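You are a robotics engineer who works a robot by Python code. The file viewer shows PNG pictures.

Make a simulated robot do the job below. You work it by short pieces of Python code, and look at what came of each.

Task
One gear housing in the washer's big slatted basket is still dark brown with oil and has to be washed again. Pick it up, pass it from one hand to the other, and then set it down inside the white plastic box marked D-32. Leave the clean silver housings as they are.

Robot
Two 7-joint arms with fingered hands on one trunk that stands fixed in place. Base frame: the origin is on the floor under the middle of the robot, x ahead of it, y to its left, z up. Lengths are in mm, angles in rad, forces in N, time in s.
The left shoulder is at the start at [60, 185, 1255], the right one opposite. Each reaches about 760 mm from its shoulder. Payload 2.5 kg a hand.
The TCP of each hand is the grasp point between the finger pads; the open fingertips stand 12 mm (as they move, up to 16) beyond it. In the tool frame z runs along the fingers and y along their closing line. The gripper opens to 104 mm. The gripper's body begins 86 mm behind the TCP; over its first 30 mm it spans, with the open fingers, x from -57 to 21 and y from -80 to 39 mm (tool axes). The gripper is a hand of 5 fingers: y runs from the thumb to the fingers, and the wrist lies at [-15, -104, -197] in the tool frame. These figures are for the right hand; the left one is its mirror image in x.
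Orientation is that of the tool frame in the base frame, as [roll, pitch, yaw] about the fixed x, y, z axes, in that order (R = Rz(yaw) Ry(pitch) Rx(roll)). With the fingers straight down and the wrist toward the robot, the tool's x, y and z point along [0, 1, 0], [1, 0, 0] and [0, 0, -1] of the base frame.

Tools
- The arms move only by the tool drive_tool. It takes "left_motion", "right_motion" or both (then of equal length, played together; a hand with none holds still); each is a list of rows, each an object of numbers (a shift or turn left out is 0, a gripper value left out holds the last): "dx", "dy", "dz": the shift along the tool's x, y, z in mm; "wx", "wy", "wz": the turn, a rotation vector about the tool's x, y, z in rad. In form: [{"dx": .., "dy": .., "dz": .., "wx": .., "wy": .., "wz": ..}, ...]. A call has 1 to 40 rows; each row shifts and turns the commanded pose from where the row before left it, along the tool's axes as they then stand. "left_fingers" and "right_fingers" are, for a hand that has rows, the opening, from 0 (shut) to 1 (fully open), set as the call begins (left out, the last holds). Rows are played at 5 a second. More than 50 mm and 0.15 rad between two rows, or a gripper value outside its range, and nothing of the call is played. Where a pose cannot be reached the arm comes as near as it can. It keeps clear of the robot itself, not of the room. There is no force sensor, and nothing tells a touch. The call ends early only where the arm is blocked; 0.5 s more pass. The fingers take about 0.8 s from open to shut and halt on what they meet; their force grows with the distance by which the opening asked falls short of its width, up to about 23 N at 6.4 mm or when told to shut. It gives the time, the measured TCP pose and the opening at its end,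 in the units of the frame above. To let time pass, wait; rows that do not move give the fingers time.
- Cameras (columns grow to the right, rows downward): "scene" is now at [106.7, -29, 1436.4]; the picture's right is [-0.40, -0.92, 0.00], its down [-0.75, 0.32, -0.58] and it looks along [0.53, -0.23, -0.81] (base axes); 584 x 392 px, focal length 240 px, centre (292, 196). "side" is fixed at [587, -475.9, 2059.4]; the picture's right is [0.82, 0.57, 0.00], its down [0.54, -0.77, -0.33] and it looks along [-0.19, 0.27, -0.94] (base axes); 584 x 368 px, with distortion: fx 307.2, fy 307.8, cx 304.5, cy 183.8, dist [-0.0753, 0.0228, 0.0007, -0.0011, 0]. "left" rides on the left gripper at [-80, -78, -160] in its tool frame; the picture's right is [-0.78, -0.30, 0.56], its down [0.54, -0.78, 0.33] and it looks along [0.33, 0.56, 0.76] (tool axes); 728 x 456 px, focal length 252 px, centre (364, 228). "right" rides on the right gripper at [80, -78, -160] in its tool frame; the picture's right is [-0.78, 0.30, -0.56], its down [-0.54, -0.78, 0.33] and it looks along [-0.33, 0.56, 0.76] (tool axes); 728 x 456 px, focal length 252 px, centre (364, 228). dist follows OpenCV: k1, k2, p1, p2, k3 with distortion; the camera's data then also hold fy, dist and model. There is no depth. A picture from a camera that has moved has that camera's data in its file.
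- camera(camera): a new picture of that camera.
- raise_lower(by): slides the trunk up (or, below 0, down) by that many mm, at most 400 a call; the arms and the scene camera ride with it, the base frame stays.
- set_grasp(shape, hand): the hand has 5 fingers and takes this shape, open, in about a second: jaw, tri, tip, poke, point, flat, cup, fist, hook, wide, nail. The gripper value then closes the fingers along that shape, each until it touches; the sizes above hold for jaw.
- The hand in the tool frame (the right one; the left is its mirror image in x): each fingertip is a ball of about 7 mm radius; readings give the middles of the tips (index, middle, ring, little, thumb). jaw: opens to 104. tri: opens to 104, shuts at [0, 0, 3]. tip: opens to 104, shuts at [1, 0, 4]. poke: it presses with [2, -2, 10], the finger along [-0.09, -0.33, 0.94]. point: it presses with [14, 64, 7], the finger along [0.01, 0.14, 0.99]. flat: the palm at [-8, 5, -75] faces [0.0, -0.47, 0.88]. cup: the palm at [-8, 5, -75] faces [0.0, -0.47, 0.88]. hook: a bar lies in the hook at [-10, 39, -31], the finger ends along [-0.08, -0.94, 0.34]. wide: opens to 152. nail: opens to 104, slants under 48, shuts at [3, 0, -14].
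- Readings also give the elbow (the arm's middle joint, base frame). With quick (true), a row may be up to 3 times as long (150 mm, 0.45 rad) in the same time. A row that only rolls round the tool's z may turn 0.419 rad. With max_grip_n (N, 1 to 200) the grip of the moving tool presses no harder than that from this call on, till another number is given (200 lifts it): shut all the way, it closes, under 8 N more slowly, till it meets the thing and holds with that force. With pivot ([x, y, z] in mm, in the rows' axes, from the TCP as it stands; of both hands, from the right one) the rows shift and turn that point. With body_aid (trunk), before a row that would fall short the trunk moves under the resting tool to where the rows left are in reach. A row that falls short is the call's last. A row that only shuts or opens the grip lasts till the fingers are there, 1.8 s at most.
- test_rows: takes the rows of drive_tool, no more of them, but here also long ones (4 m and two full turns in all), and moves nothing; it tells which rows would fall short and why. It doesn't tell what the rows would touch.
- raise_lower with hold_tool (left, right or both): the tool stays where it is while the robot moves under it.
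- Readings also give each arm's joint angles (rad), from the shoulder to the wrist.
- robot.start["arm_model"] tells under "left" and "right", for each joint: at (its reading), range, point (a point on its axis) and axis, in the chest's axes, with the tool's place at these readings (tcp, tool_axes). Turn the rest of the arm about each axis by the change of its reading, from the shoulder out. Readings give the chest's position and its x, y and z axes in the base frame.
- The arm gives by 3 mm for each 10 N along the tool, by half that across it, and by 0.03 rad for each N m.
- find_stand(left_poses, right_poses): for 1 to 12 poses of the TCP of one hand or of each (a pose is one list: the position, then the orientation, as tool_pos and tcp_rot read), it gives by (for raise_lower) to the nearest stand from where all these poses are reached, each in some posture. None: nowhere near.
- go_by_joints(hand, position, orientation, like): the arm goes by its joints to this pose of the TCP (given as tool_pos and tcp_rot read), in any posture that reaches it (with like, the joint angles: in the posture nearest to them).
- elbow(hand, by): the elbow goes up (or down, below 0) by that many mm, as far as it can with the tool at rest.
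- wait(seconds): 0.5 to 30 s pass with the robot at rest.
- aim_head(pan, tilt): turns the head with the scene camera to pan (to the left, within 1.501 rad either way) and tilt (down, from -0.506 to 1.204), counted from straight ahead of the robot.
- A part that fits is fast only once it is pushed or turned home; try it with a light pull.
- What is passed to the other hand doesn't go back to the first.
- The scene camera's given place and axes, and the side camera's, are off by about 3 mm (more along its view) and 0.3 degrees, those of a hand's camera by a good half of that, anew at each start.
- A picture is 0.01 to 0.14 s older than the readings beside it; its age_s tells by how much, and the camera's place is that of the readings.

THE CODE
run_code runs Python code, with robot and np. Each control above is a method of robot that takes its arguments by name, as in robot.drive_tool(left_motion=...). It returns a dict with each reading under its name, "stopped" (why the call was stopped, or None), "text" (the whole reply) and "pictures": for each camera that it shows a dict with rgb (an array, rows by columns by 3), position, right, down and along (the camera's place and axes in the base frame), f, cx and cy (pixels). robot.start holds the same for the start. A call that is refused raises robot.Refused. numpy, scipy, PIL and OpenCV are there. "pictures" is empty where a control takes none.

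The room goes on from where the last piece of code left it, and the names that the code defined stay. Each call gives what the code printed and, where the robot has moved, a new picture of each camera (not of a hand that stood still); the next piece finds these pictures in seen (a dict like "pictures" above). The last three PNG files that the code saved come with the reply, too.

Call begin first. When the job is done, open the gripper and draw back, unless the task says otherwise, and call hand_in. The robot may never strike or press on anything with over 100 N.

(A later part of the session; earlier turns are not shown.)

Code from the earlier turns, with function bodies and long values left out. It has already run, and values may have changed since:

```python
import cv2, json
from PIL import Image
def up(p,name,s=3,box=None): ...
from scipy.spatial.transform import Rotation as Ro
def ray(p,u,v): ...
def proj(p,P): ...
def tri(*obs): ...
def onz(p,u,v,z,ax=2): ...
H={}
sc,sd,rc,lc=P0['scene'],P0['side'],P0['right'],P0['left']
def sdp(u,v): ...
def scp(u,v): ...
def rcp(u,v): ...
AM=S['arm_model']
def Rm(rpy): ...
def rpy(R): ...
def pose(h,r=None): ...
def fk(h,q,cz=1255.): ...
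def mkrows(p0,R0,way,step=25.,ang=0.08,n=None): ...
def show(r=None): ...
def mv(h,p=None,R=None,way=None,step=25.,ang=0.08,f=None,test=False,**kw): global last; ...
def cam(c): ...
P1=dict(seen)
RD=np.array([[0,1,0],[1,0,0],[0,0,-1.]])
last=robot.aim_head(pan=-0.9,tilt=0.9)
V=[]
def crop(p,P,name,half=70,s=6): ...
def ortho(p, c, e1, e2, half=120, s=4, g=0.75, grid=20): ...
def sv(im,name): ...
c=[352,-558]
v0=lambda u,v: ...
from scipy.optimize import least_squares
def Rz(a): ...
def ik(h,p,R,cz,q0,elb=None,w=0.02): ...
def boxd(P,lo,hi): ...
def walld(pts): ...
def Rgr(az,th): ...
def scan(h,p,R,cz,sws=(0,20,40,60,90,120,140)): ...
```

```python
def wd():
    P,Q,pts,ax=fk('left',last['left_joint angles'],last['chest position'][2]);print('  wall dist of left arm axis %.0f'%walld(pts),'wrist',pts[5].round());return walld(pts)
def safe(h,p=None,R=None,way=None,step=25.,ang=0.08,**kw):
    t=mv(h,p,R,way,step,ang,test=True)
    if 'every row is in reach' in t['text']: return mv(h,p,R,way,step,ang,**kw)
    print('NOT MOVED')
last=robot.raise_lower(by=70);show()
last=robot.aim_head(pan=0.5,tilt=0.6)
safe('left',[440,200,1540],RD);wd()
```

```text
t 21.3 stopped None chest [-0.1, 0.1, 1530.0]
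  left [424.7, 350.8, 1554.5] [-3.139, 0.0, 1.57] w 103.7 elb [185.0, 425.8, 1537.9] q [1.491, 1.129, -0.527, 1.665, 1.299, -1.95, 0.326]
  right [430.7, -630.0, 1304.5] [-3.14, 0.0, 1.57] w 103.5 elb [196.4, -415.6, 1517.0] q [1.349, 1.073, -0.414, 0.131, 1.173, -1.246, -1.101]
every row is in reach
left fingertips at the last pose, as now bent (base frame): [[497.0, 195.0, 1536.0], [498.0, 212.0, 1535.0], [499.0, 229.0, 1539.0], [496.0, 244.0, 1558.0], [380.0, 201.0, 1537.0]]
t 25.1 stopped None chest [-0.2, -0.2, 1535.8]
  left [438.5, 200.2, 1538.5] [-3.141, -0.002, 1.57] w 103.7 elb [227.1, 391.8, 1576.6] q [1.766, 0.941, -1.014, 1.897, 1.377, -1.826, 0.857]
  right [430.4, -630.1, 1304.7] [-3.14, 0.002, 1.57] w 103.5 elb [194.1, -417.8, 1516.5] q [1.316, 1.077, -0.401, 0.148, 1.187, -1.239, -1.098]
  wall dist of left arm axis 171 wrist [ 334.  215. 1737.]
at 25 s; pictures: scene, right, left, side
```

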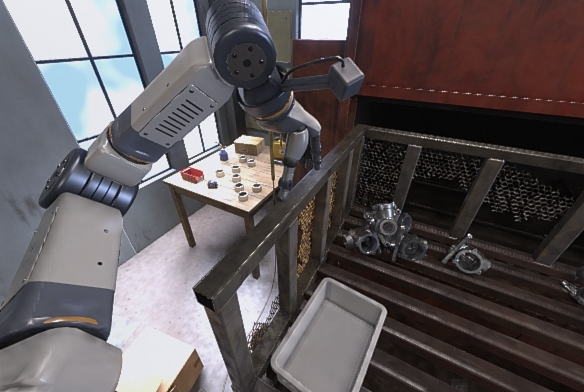

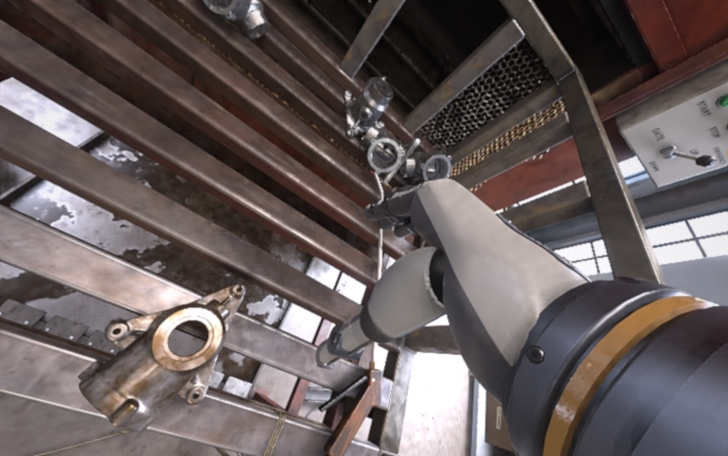

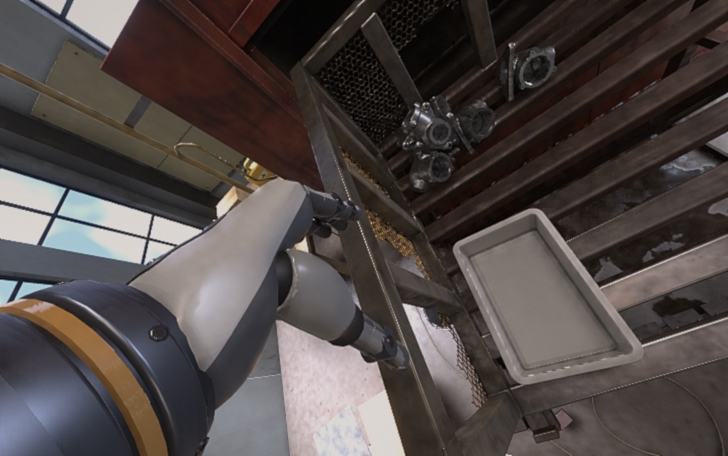

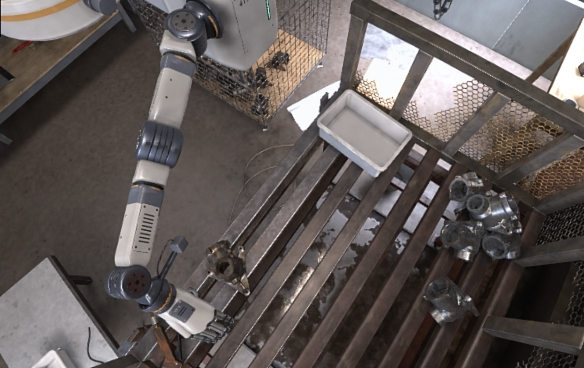

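```python
V.append(seen['right']);LB=seen['left']
for p,yw in [([470,-100,1480],0),([450,-150,1450],-30),([500,-50,1550],-30),([400,-150,1450],0)]:
    print(p,yw);scan('left',np.array(p,float),Rz(yw)@RD,1535,(0,20,40,60,80,100))
sv(np.hstack([ortho(LB,[443,98,1097],[0,-1,0],[1,0,0],180,2),ortho(LB,[443,98,1007],[0,-1,0],[1,0,0],180,2)]),'a.png')
sv(np.hstack([ortho(P1['left'],[443,98,1097],[0,-1,0],[1,0,0],180,2),ortho(P1['left'],[443,98,1007],[0,-1,0],[1,0,0],180,2)]),'b.png')
sv(np.hstack([ortho(sc,[443,98,1097],[0,-1,0],[1,0,0],180,2),ortho(sc,[443,98,1007],[0,-1,0],[1,0,0],180,2)]),'c.png')
```

```text
[470, -100, 1480] 0
  sw 0 err 0.1 elb [ 323.  124. 1526.] wr [ 366.  -85. 1677.] marg 0.00 wall 154 [ 1.49 -0.17 -0.92  1.4   0.62 -2.01  1.08]
  sw 20 err 0.1 elb [ 323.  124. 1526.] wr [ 366.  -85. 1677.] marg 0.00 wall 154 [ 1.49 -0.17 -0.92  1.4   0.62 -2.01  1.08]
  sw 40 err 0.0 elb [ 323.  124. 1526.] wr [ 366.  -85. 1677.] marg 0.00 wall 154 [ 1.49 -0.17 -0.92  1.4   0.62 -2.01  1.08]
  sw 60 err 0.0 elb [ 325.  130. 1535.] wr [ 366.  -85. 1677.] marg 0.03 wall 155 [ 1.53 -0.14 -0.96  1.4   0.69 -1.98  1.12]
  sw 80 err 0.0 elb [ 325.  155. 1583.] wr [ 366.  -85. 1677.] marg 0.20 wall 171 [ 1.72 -0.04 -1.22  1.4   1.   -1.81  1.28]
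  sw 100 err 0.0 elb [ 311.  166. 1633.] wr [ 366.  -85. 1677.] marg 0.40 wall 193 [ 1.94  0.   -1.48  1.4   1.28 -1.6   1.37]
[450, -150, 1450] -30
  sw 0 err 0.0 elb [ 290.   69. 1451.] wr [ 367.  -85. 1647.] marg 0.00 wall 156 [ 1.15 -0.4  -0.6   1.45  0.29 -1.92  0.41]
  sw 20 err 0.0 elb [ 290.   69. 1451.] wr [ 367.  -85. 1647.] marg 0.00 wall 156 [ 1.15 -0.4  -0.6   1.45  0.29 -1.92  0.41]
  sw 40 err 0.0 elb [ 310.  102. 1474.] wr [ 367.  -85. 1647.] marg 0.14 wall 143 [ 1.28 -0.26 -0.78  1.45  0.55 -1.84  0.59]
  sw 60 err 0.0 elb [ 326.  136. 1515.] wr [ 367.  -85. 1647.] marg 0.28 wall 143 [ 1.46 -0.12 -1.01  1.45  0.84 -1.69  0.77]
  sw 80 err 0.0 elb [ 328.  160. 1566.] wr [ 367.  -85. 1647.] marg 0.38 wall 161 [ 1.66 -0.02 -1.26  1.45  1.11 -1.49  0.9 ]
  sw 100 err 0.0 elb [ 317.  170. 1619.] wr [ 367.  -85. 1647.] marg 0.42 wall 186 [ 1.89  0.02 -1.53  1.45  1.35 -1.27  0.98]
[500, -50, 1550] -30
  sw 0 err 0.0 elb [ 323.  121. 1528.] wr [ 417.   15. 1747.] marg 0.00 wall 156 [ 1.47 -0.21 -0.37  1.28  0.49 -2.01  0.22]
  sw 20 err 0.0 elb [ 323.  121. 1528.] wr [ 417.   15. 1747.] marg 0.00 wall 156 [ 1.47 -0.21 -0.37  1.28  0.49 -2.01  0.22]
  sw 40 err 0.0 elb [ 329.  158. 1548.] wr [ 417.   15. 1747.] marg 0.11 wall 151 [ 1.56 -0.06 -0.6   1.28  0.79 -1.9   0.38]
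  sw 60 err 0.0 elb [ 327.  195. 1581.] wr [ 417.   15. 1747.] marg 0.28 wall 161 [ 1.69  0.09 -0.89  1.28  1.1  -1.73  0.51]
  sw 80 err 0.0 elb [ 314.  219. 1622.] wr [ 417.   15. 1747.] marg 0.48 wall 179 [ 1.87  0.2  -1.2   1.28  1.38 -1.53  0.58]
  sw 100 err 0.0 elb [ 293.  230. 1665.] wr [ 417.   15. 1747.] marg 0.64 wall 200 [ 2.08  0.24 -1.52  1.28  1.65 -1.32  0.59]
[400, -150, 1450] 0
  sw 0 err 0.1 elb [ 318.  102. 1542.] wr [ 296. -135. 1647.] marg 0.00 wall 169 [ 1.56 -0.24 -1.15  1.51  0.83 -2.01  1.44]
  sw 20 err 0.1 elb [ 318.  102. 1542.] wr [ 296. -135. 1647.] marg 0.00 wall 169 [ 1.57 -0.24 -1.15  1.51  0.83 -2.01  1.44]
  sw 40 err 0.1 elb [ 318.  102. 1542.] wr [ 296. -135. 1647.] marg 0.00 wall 169 [ 1.57 -0.24 -1.15  1.51  0.83 -2.01  1.44]
  sw 60 err 0.0 elb [ 318.  102. 1542.] wr [ 296. -135. 1647.] marg 0.00 wall 169 [ 1.57 -0.24 -1.15  1.51  0.83 -2.01  1.44]
  sw 80 err 0.0 elb [ 319.  111. 1565.] wr [ 296. -135. 1647.] marg 0.08 wall 176 [ 1.66 -0.21 -1.24  1.51  0.96 -1.93  1.51]
  sw 100 err 0.0 elb [ 309.  124. 1621.] wr [ 296. -135. 1647.] marg 0.25 wall 196 [ 1.89 -0.15 -1.46  1.51  1.24 -1.71  1.62]
at 25 s; pictures: a.png, b.png, c.png
```

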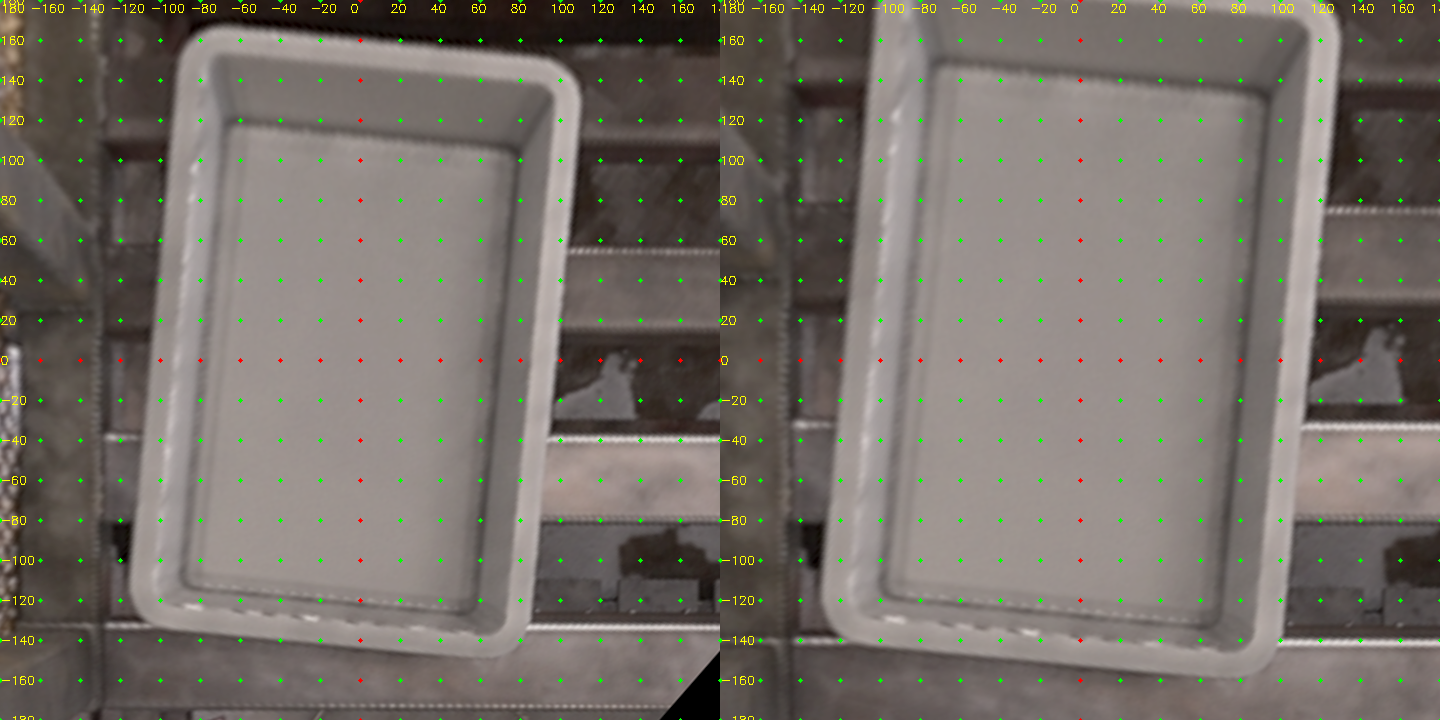

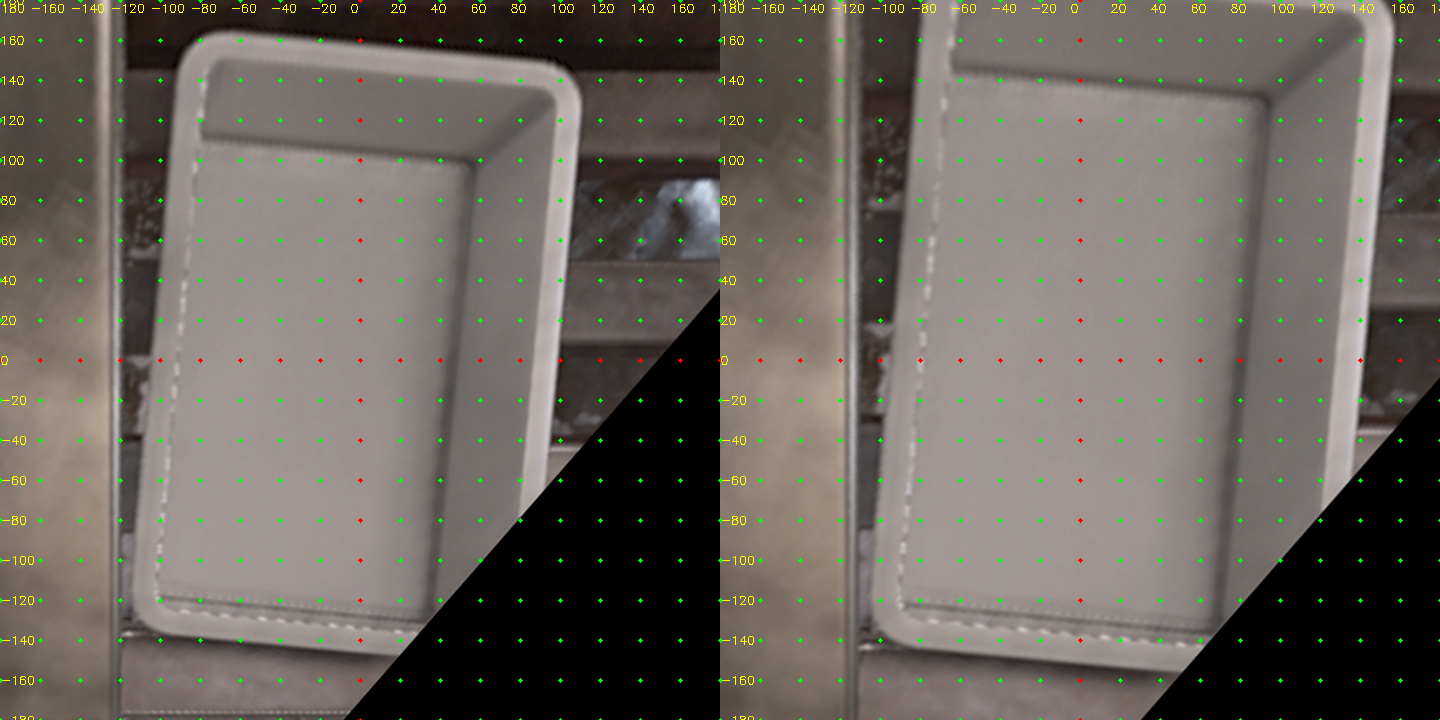

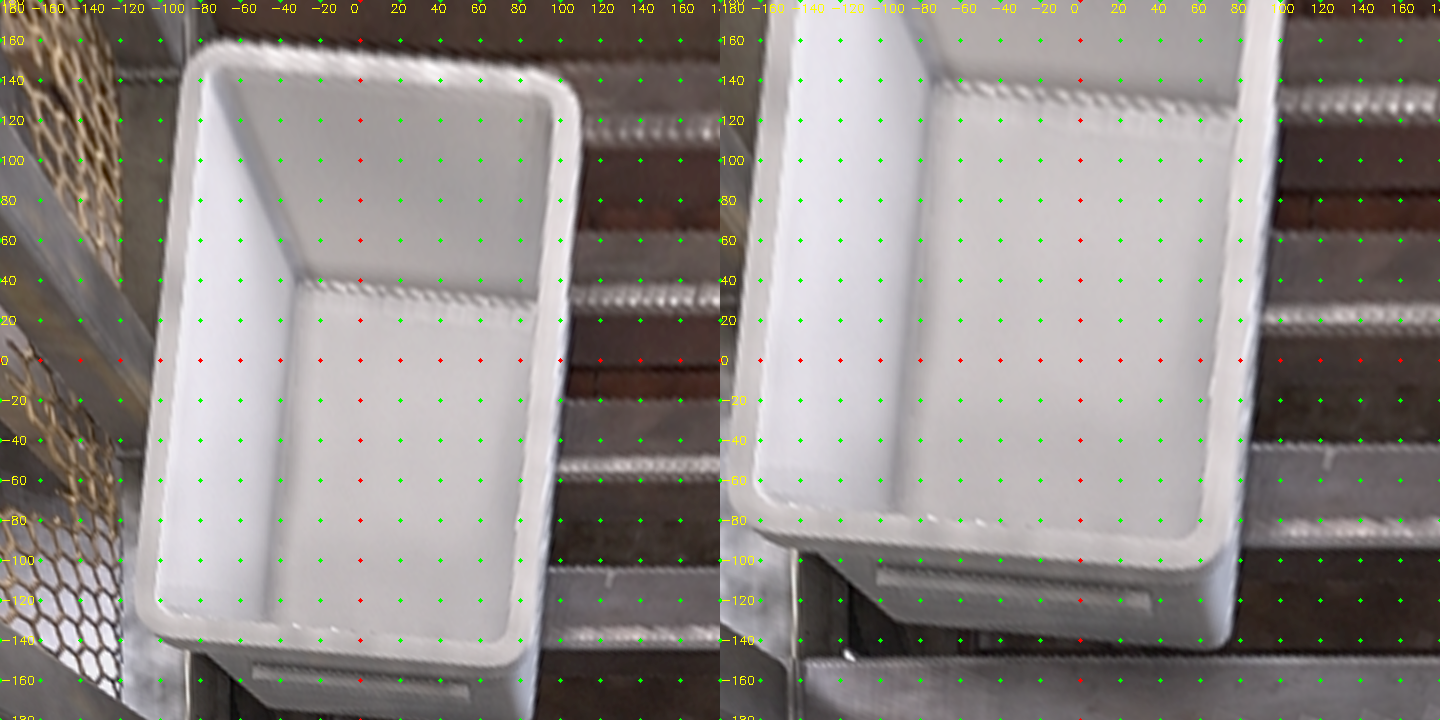

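```python
safe('left',way=[([470,0,1520],Rz(-15)@RD),([450,-120,1450],Rz(-30)@RD)]);wd()
up(seen['side'],'a.png',8,(305,80,425,190))
```

```text
every row is in reach
left fingertips at the last pose, as now bent (base frame): [[499.0, -154.0, 1448.0], [508.0, -139.0, 1447.0], [517.0, -125.0, 1451.0], [522.0, -111.0, 1470.0], [400.0, -90.0, 1449.0]]
t 28.5 stopped None chest [0.1, -0.4, 1531.0]
  left [451.7, -120.4, 1451.4] [-3.142, -0.004, 1.046] w 103.7 elb [330.1, 187.9, 1567.5] q [1.677, 0.084, -1.267, 1.541, 1.152, -1.494, 0.899]
  right [430.6, -630.2, 1304.7] [-3.14, 0.0, 1.57] w 103.5 elb [195.3, -418.1, 1517.1] q [1.325, 1.079, -0.407, 0.155, 1.182, -1.248, -1.091]
  wall dist of left arm axis 152 wrist [ 368.  -56. 1648.]
at 28 s; pictures: scene, left, side, a.png
```

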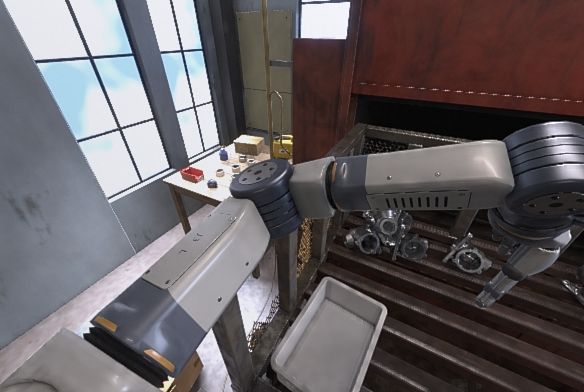

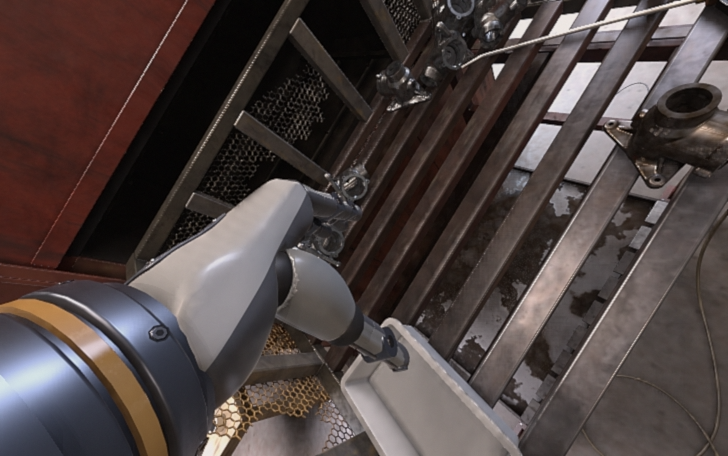

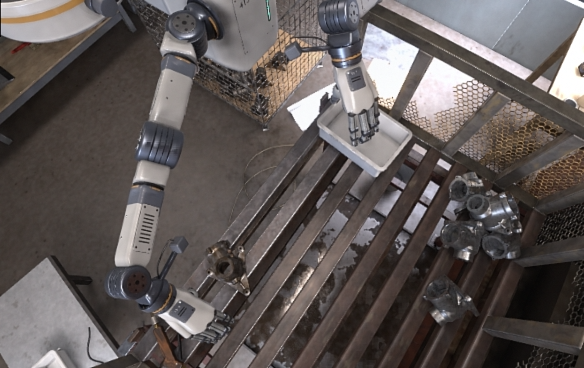

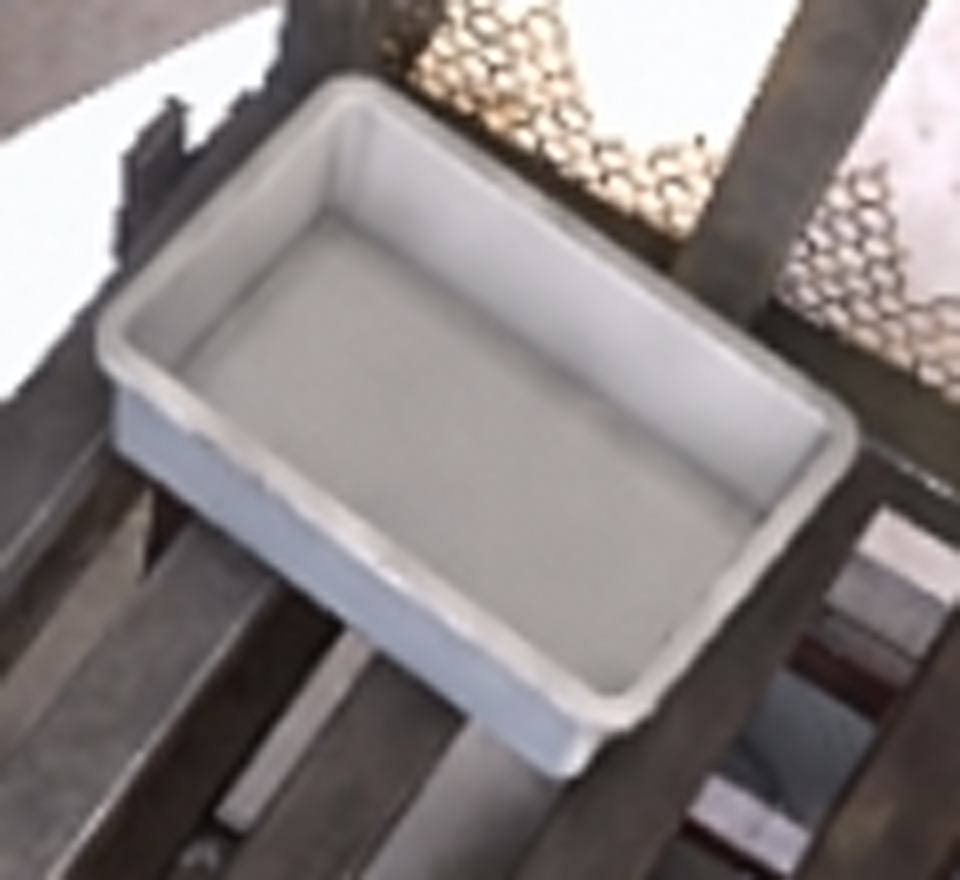

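```python
last=robot.aim_head(pan=-1.5,tilt=0.9);H['r2']=cam('scene');up(H['r2'],'a.png',2.5)
last=robot.aim_head(pan=1.5,tilt=0.9);H['l3']=cam('scene');up(H['l3'],'b.png',2.5)
```

```text
at 34 s; pictures: scene, side, a.png, b.png
```

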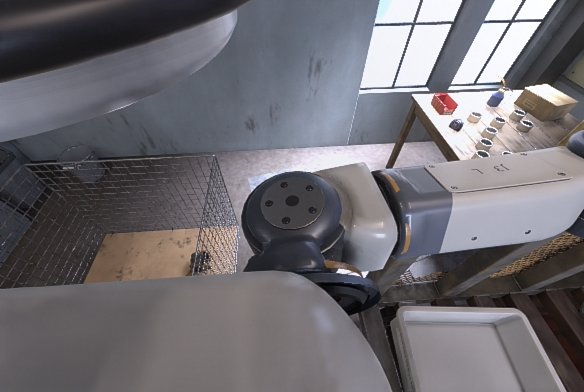

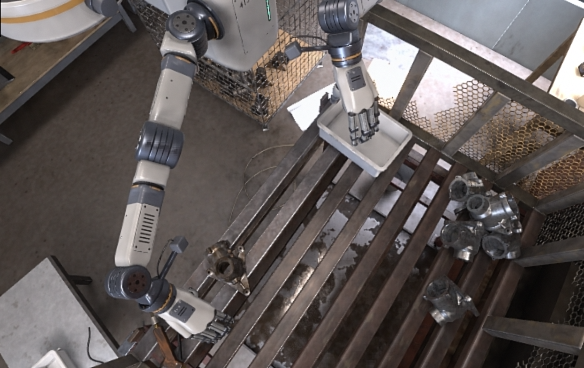

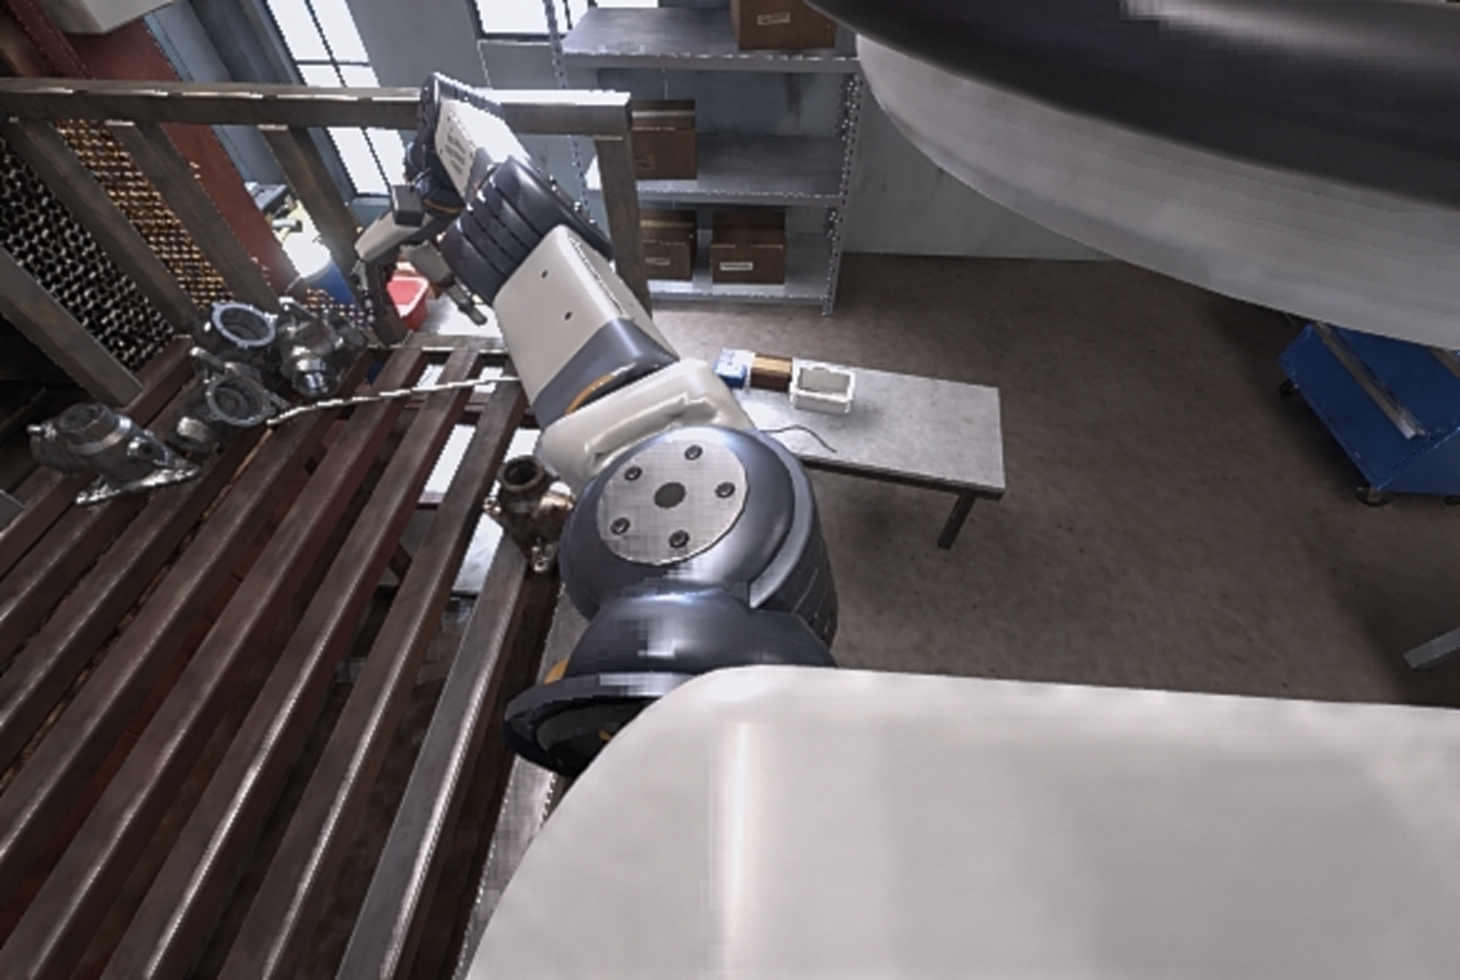

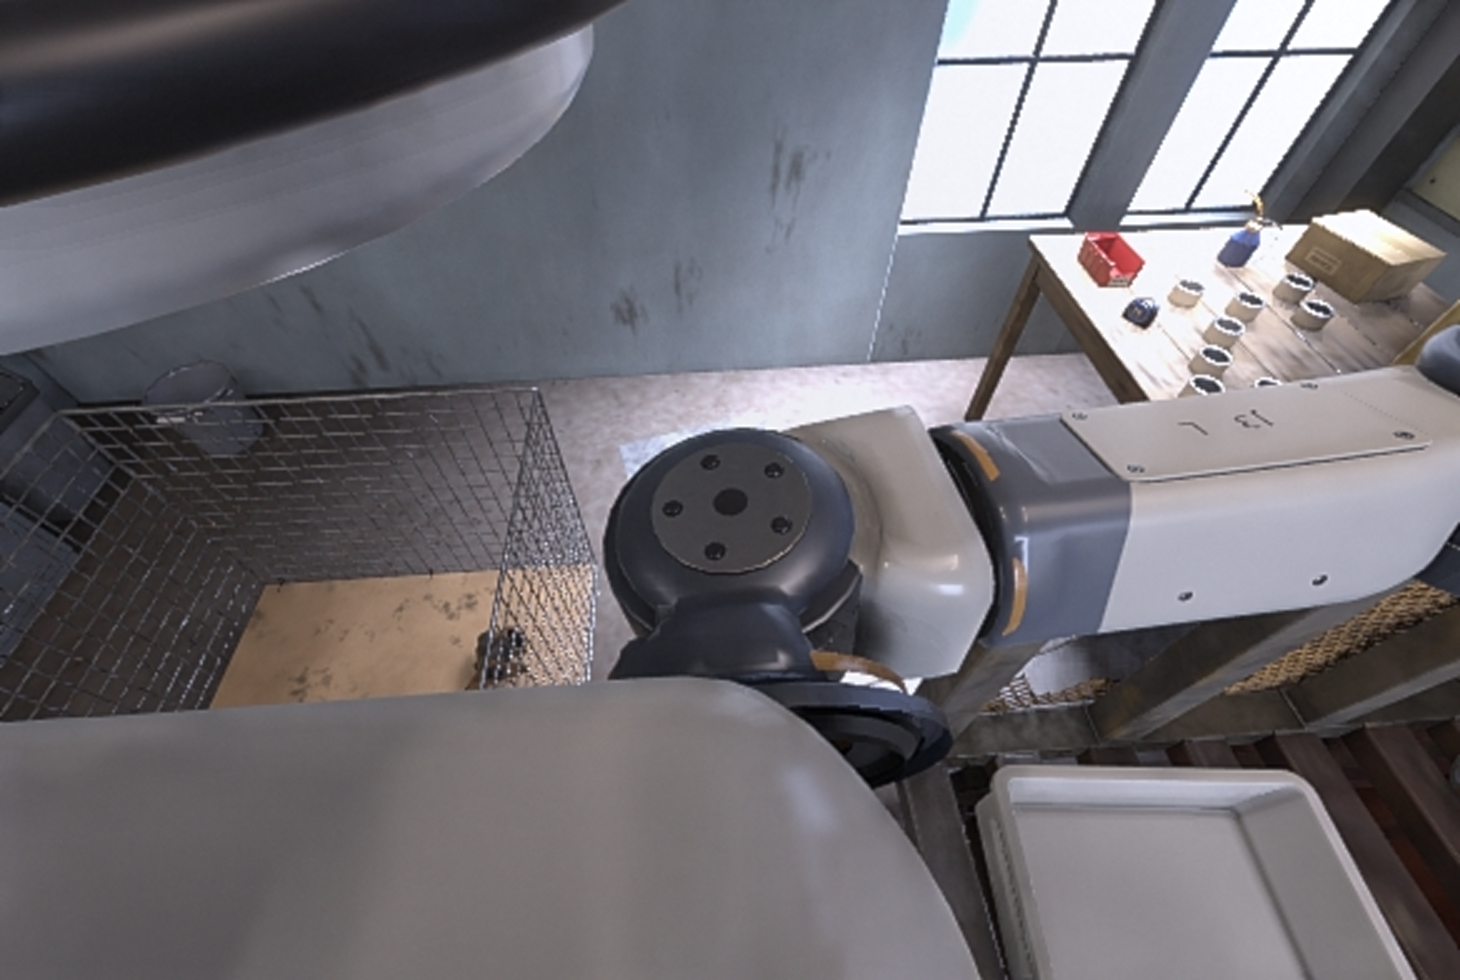

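```python
print('other box',tri((H['r2'],795/2.5,392/2.5),(sd,178/3,1045/3)))
last=robot.aim_head(pan=0.8,tilt=0.6)
safe('left',way=[([470,0,1540],Rz(-30)@RD),([450,430,1540],Rz(-45)@RD)],step=35);wd()
safe('left',[450,430,1380]);wd()
```

```text
other box (array([  -56.2, -1201.8,   731.3]), [34.3, 34.3])
every row is in reach
left fingertips at the last pose, as now bent (base frame): [[486.0, 385.0, 1534.0], [498.0, 397.0, 1533.0], [511.0, 408.0, 1537.0], [520.0, 421.0, 1556.0], [407.0, 472.0, 1535.0]]
t 39.4 stopped None chest [0.1, 0.5, 1532.5]
  left [448.5, 430.9, 1537.0] [3.141, 0.006, 0.791] w 103.7 elb [204.2, 408.2, 1582.8] q [1.812, 1.028, -0.873, 0.763, 1.562, -1.932, -0.901]
  right [430.5, -630.1, 1304.8] [-3.14, 0.0, 1.57] w 103.5 elb [195.3, -416.5, 1519.4] q [1.323, 1.079, -0.405, 0.152, 1.183, -1.244, -1.094]
  wall dist of left arm axis 180 wrist [ 386.  516. 1735.]
every row is in reach
left fingertips at the last pose, as now bent (base frame): [[487.0, 385.0, 1377.0], [500.0, 396.0, 1376.0], [513.0, 408.0, 1380.0], [521.0, 420.0, 1399.0], [409.0, 471.0, 1378.0]]
t 41.2 stopped None chest [-0.3, 0.5, 1535.0]
  left [450.5, 429.6, 1379.1] [3.141, 0.005, 0.789] w 103.7 elb [143.3, 439.2, 1513.5] q [1.178, 1.299, -0.85, 1.15, 1.869, -1.47, -0.953]
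  right [430.5, -629.7, 1304.8] [-3.14, 0.0, 1.57] w 103.5 elb [195.4, -417.9, 1519.1] q [1.316, 1.077, -0.401, 0.148, 1.187, -1.241, -1.098]
  wall dist of left arm axis 179 wrist [ 387.  515. 1577.]
at 41 s; pictures: scene, left, side
```

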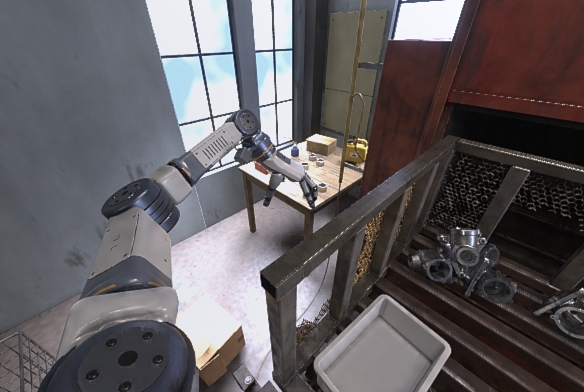

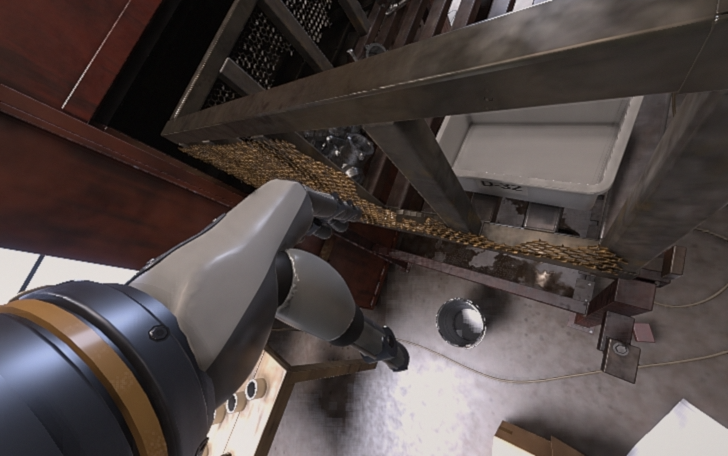

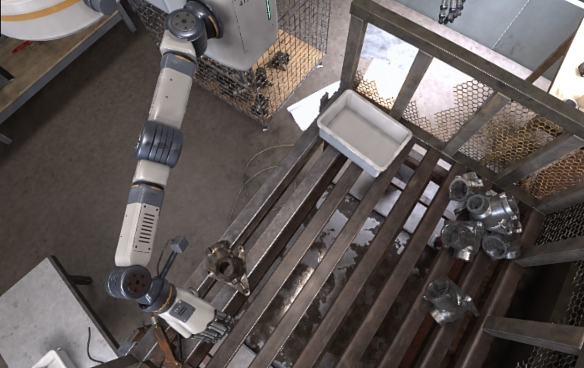

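```python
up(seen['left'],'a.png',8,(455,160,555,215))
safe('left',way=[([450,430,1540],Rz(-45)@RD),([470,0,1540],Rz(-30)@RD)],step=35);wd()
safe('left',[450,-120,1450],Rz(-30)@RD);wd()
last=robot.elbow(hand='left',by=-90);show();wd()
```

```text
every row is in reach
left fingertips at the last pose, as now bent (base frame): [[517.0, -34.0, 1538.0], [526.0, -20.0, 1537.0], [536.0, -5.0, 1541.0], [541.0, 9.0, 1560.0], [419.0, 30.0, 1539.0]]
t 45.3 stopped None chest [1.2, 0.3, 1532.8]
  left [469.0, 1.5, 1541.7] [3.137, -0.002, 1.049] w 103.7 elb [312.6, 267.5, 1596.7] q [1.778, 0.382, -1.068, 1.569, 1.354, -1.641, 0.635]
  right [431.0, -629.0, 1305.9] [-3.14, 0.002, 1.57] w 103.5 elb [193.0, -418.0, 1515.3] q [1.321, 1.079, -0.405, 0.154, 1.183, -1.246, -1.093]
  wall dist of left arm axis 160 wrist [ 385.   66. 1739.]
every row is in reach
left fingertips at the last pose, as now bent (base frame): [[497.0, -155.0, 1446.0], [507.0, -141.0, 1445.0], [516.0, -127.0, 1449.0], [521.0, -112.0, 1468.0], [399.0, -91.0, 1448.0]]
t 47.1 stopped None chest [0.8, -0.4, 1529.7]
  left [450.5, -122.2, 1448.9] [3.141, 0.005, 1.045] w 103.7 elb [328.0, 188.3, 1565.8] q [1.667, 0.082, -1.257, 1.545, 1.143, -1.497, 0.904]
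  right [430.3, -629.2, 1306.1] [-3.14, 0.0, 1.57] w 103.5 elb [195.8, -418.4, 1516.7] q [1.326, 1.079, -0.407, 0.155, 1.182, -1.248, -1.091]
  wall dist of left arm axis 149 wrist [ 368.  -56. 1646.]
t 48.4 stopped None chest [1.1, -0.0, 1533.8]
  left [450.3, -121.9, 1448.7] [3.141, 0.006, 1.045] w 103.7 elb [321.6, 132.4, 1476.0] q [1.304, -0.129, -0.819, 1.548, 0.677, -1.838, 0.641]
  right [430.0, -628.8, 1305.7] [-3.14, 0.0, 1.57] w 103.5 elb [196.4, -416.5, 1523.6] q [1.339, 1.072, -0.405, 0.129, 1.173, -1.239, -1.107]
  wall dist of left arm axis 125 wrist [ 368.  -56. 1648.]
at 48 s; pictures: scene, left, side, a.png
```

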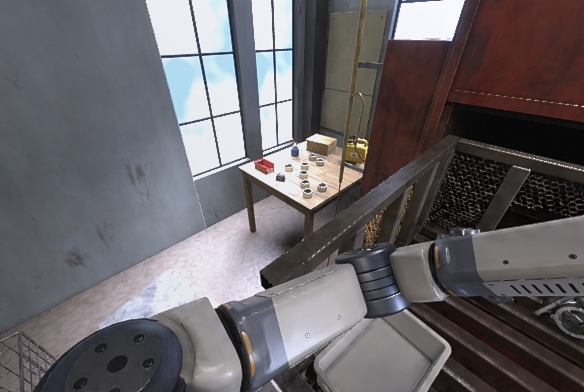

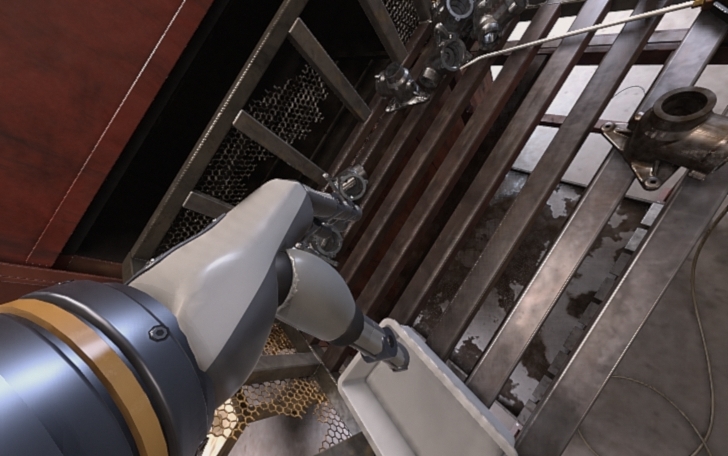

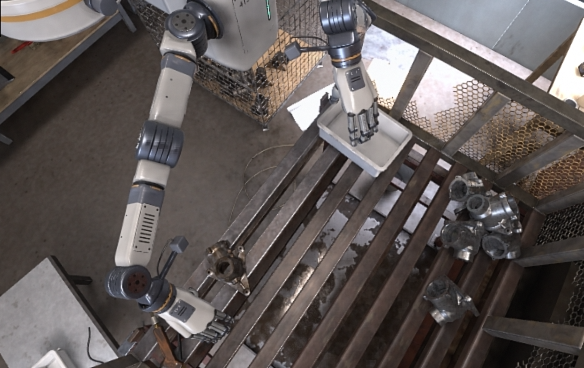

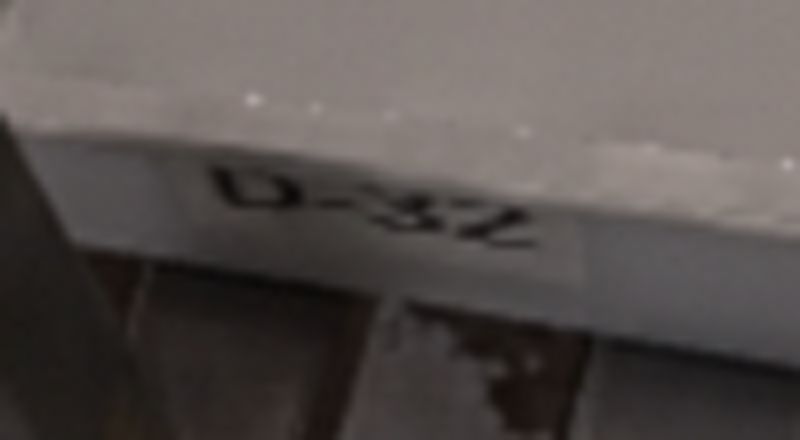

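```python
from scipy.spatial.transform import Slerp
def lwd():
    return walld(fk('left',last['left_joint angles'],last['chest position'][2])[2])
def lstep(p1,R1,seg=35.,sang=12.,lim=90,step=18,ang=0.08):
    global last
    p0,R0=pose('left');p1=np.array(p1,float)
    rv=Ro.from_matrix(R0.T@R1).as_rotvec()
    n=max(1,int(np.ceil(max(np.linalg.norm(p1-p0)/seg,np.degrees(np.linalg.norm(rv))/sang))))
    for i in range(1,n+1):
        pa,Ra=pose('left')
        rows=mkrows(pa,Ra,[(p0+(p1-p0)*i/n,R0@Ro.from_rotvec(rv*i/n).as_matrix())],step,ang)
        last=robot.drive_tool(left_motion=rows)
        print(i,last['left_tool_pos'],last['left_tcp_rot'],'elb',last['left_elbow'],'wall %.0f'%lwd(),last['left_joint angles'],last['chest position'][2],last['stopped'])
        if last['stopped'] or lwd()<lim: print('HALT');return False
    return True
lstep([430,-90,1260],Rz(-45)@RD)
```

```text
1 [446.0, -115.9, 1418.0] [-3.14, 0.0, 1.0] elb [323.6, 162.5, 1467.8] wall 99 [1.283, -0.019, -0.935, 1.627, 0.768, -1.731, 0.679] 1533.6 None
2 [443.9, -110.3, 1385.7] [-3.138, 0.01, 0.958] elb [318.9, 185.1, 1452.8] wall 75 [1.241, 0.059, -1.014, 1.679, 0.799, -1.63, 0.688] 1533.3 None
HALT
at 50 s; pictures: scene, left, side
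```

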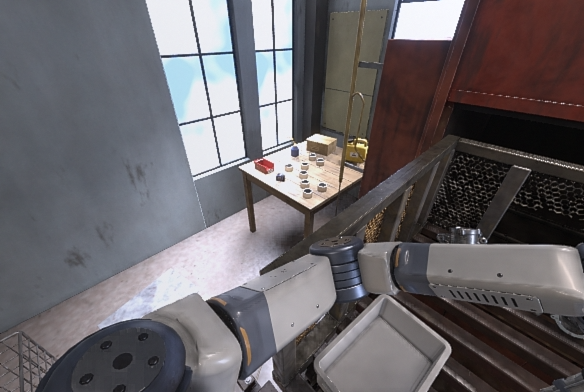

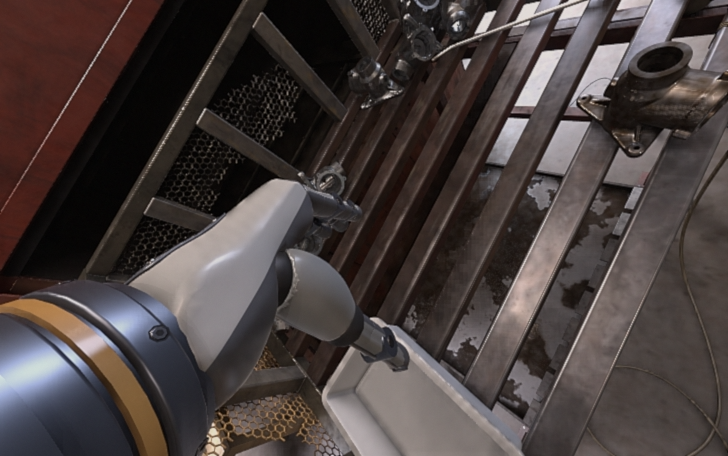

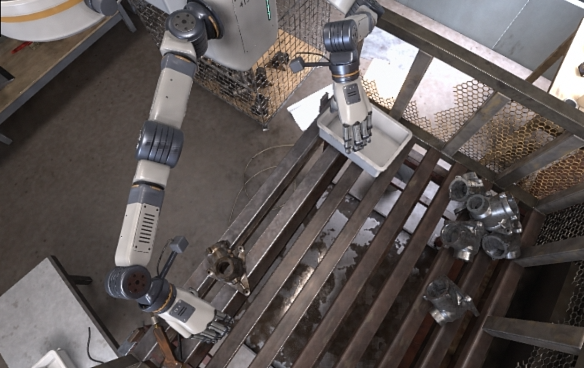

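```python
def swiv(h='left'):
    cz=last['chest position'][2];pts=fk(h,last[h+'_joint angles'],cz)[2]
    sh=pts[1];d=pts[5]-sh;u=d/np.linalg.norm(d)
    dn=np.array([0,0,-1.]);dn-=u*(u@dn);dn/=np.linalg.norm(dn);o=np.cross(u,dn)*(1 if h=='left' else -1)
    e=pts[3]-sh;return np.degrees(np.arctan2(e@o,e@dn))
def ls(tag=''): print(tag,last['clock'],last['left_tool_pos'],last['left_tcp_rot'],'elb',last['left_elbow'],'sw %.0f wall %.0f'%(swiv(),lwd()),last['left_joint angles'],last['chest position'][2],last['stopped'])
ls()
last=robot.elbow(hand='left',by=-60);ls('elbow')
last=robot.wait(seconds=1);ls('wait')
last=robot.drive_tool(left_motion=[dict(dx=0)]);ls('zero row')
last=robot.drive_tool(left_motion=[dict(dz=2)]);ls('2mm row')
last=robot.drive_tool(left_motion=[dict(dz=30)]);ls('30mm row')
```

```text
50.0 [443.9, -110.3, 1385.7] [-3.138, 0.01, 0.958] elb [318.9, 185.1, 1452.8] sw 55 wall 75 [1.241, 0.059, -1.014, 1.679, 0.799, -1.63, 0.688] 1533.3 None
elbow 50.9 [443.7, -110.8, 1386.1] [-3.138, 0.009, 0.959] elb [289.0, 127.7, 1397.4] sw 28 wall 107 [0.983, -0.164, -0.705, 1.679, 0.445, -1.838, 0.398] 1533.7 None
wait 51.9 [443.9, -110.6, 1386.1] [-3.138, 0.008, 0.96] elb [288.3, 127.2, 1399.5] sw 29 wall 106 [0.986, -0.162, -0.709, 1.679, 0.447, -1.836, 0.4] 1533.6 None
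zero row 52.2 [443.9, -110.5, 1386.1] [-3.138, 0.009, 0.96] elb [286.3, 130.5, 1398.5] sw 29 wall 106 [0.986, -0.162, -0.709, 1.679, 0.447, -1.836, 0.401] 1533.6 None
2mm row 52.7 [443.5, -110.6, 1383.8] [-3.138, 0.009, 0.96] elb [287.7, 130.5, 1399.5] sw 29 wall 106 [0.981, -0.161, -0.71, 1.681, 0.445, -1.833, 0.4] 1533.6 None
30mm row 53.4 [444.7, -110.1, 1354.3] [-3.138, 0.009, 0.96] elb [289.9, 150.5, 1392.5] sw 35 wall 88 [0.958, -0.073, -0.819, 1.695, 0.496, -1.728, 0.471] 1533.2 None
at 53 s; pictures: scene, left, side
```

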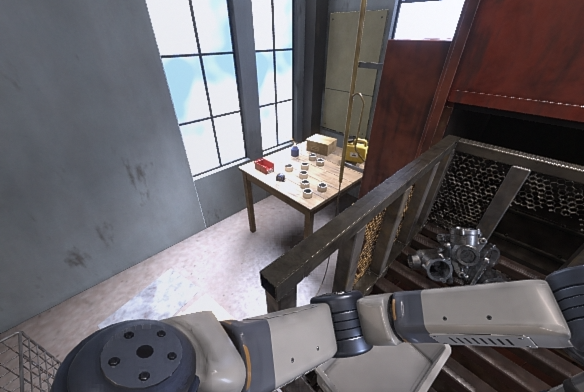

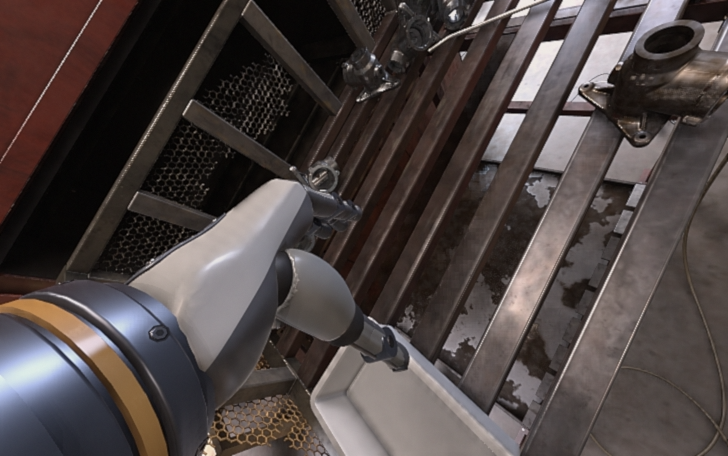

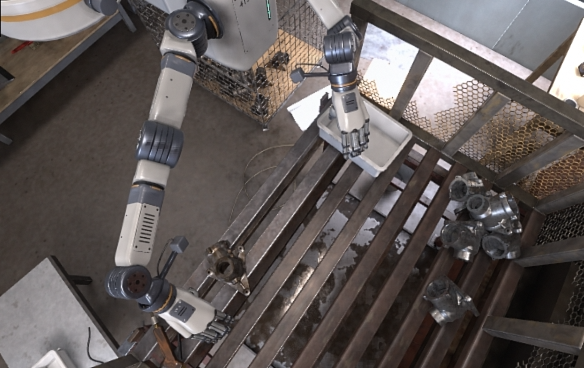

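```python
def jac(h,q):
    P,Q,pts,ax=fk(h,q)
    return np.vstack([np.cross(ax,P-pts).T/1000,ax.T])
def nullv(h,q):
    return np.linalg.svd(jac(h,q))[2][-1]
for qa,qb in [([0.981,-0.161,-0.71,1.681,0.445,-1.833,0.4],[0.958,-0.073,-0.819,1.695,0.496,-1.728,0.471]),
              ([1.283,-0.019,-0.935,1.627,0.768,-1.731,0.679],[1.241,0.059,-1.014,1.679,0.799,-1.63,0.688]),
              ([1.304,-0.129,-0.819,1.548,0.677,-1.838,0.641],[1.283,-0.019,-0.935,1.627,0.768,-1.731,0.679])]:
    qa,qb=np.array(qa),np.array(qb);n=nullv('left',(qa+qb)/2);n*=np.sign(n[1])
    d=qb-qa;print(d.round(3),'null part %.3f'%(n@d),'range part %.3f'%np.linalg.norm(d-n*(n@d)),n.round(2))
```

```text
[-0.023  0.088 -0.109  0.014  0.051  0.105  0.071] null part 0.155 range part 0.122 [ 0.35  0.36 -0.42  0.    0.54  0.23  0.47]
[-0.042  0.078 -0.079  0.052  0.031  0.101  0.009] null part 0.098 range part 0.135 [ 0.41  0.28 -0.49 -0.    0.5   0.36  0.37]
[-0.021  0.11  -0.116  0.079  0.091  0.107  0.038] null part 0.179 range part 0.146 [ 0.37  0.31 -0.46 -0.    0.55  0.33  0.38]
at 53 s; pictures: none, as the robot has not moved
```

```python
def qsw(h,p,R,sw,q0=None,cz=None):
    cz=cz or last['chest position'][2];p=np.array(p,float)
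    sh=np.array([60,185 if h=='left' else -185,cz]);q0=np.array(last[h+'_joint angles']) if q0 is None else np.array(q0)
    W=p+R@np.array([15 if h=='left' else -15,-104,-197]);d=W-sh;u=d/np.linalg.norm(d)
    dn=np.array([0,0,-1.]);dn-=u*(u@dn);dn/=np.linalg.norm(dn);o=np.cross(u,dn)*(1 if h=='left' else -1)
    rad=np.sqrt(max(1,266**2-(np.linalg.norm(d)/2)**2))
    e=sh+d/2+rad*(dn*np.cos(np.radians(sw))+o*np.sin(np.radians(sw)))
    return ik(h,p,R,cz,q0,e)
def lj(p,R,sw,go=True,lim=95):
    global last
    q,err,pts,m=qsw('left',p,R,sw);q0=np.array(last['left_joint angles']);cz=last['chest position'][2]
    path=[fk('left',q0+(q-q0)*t,cz) for t in np.linspace(0,1,11)]
    w=[walld(x[2]) for x in path];p0=pose('left')[0]
    dev=max(np.linalg.norm(x[0]-(p0+(np.array(p)-p0)*t)) for x,t in zip(path,np.linspace(0,1,11)))
    print('plan',q.round(2),'err %.1f marg %.2f'%(err,m),'elb',pts[3].round(),'wall',np.round(w),'dev %.0f'%dev)
    if go and err<1 and min(w)>=min(lim,w[0]-3):
        last=robot.go_by_joints(hand='left',position=[float(x) for x in p],orientation=[float(x) for x in rpy(R)],like=[float(x) for x in q]);ls('went')
    else: print('not moved')
last=robot.elbow(hand='left',by=-25);ls('elbow')
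lj([435,-95,1320],Rz(-45)@RD,10)
```

```text
elbow 54.3 [445.0, -110.9, 1355.4] [-3.138, 0.009, 0.96] elb [265.2, 121.2, 1370.8] sw 22 wall 114 [0.852, -0.201, -0.675, 1.688, 0.318, -1.799, 0.307] 1532.3 None
plan [ 0.66 -0.22 -0.55  1.76  0.28 -1.77 -0.01] err 0.0 marg 0.18 elb [ 233.  116. 1336.] wall [114. 115. 116. 117. 118. 119. 120. 121. 122. 124. 125.] dev 2
went 55.8 [436.4, -100.7, 1326.7] [3.129, -0.012, 0.8] elb [283.9, 190.7, 1385.7] sw 42 wall 55 [0.951, 0.082, -0.916, 1.761, 0.644, -1.571, 0.401] 1534.0 stopped (left hand): the arm was blocked; the commanded pose is now the measured one
at 56 s; pictures: scene, left, side
```

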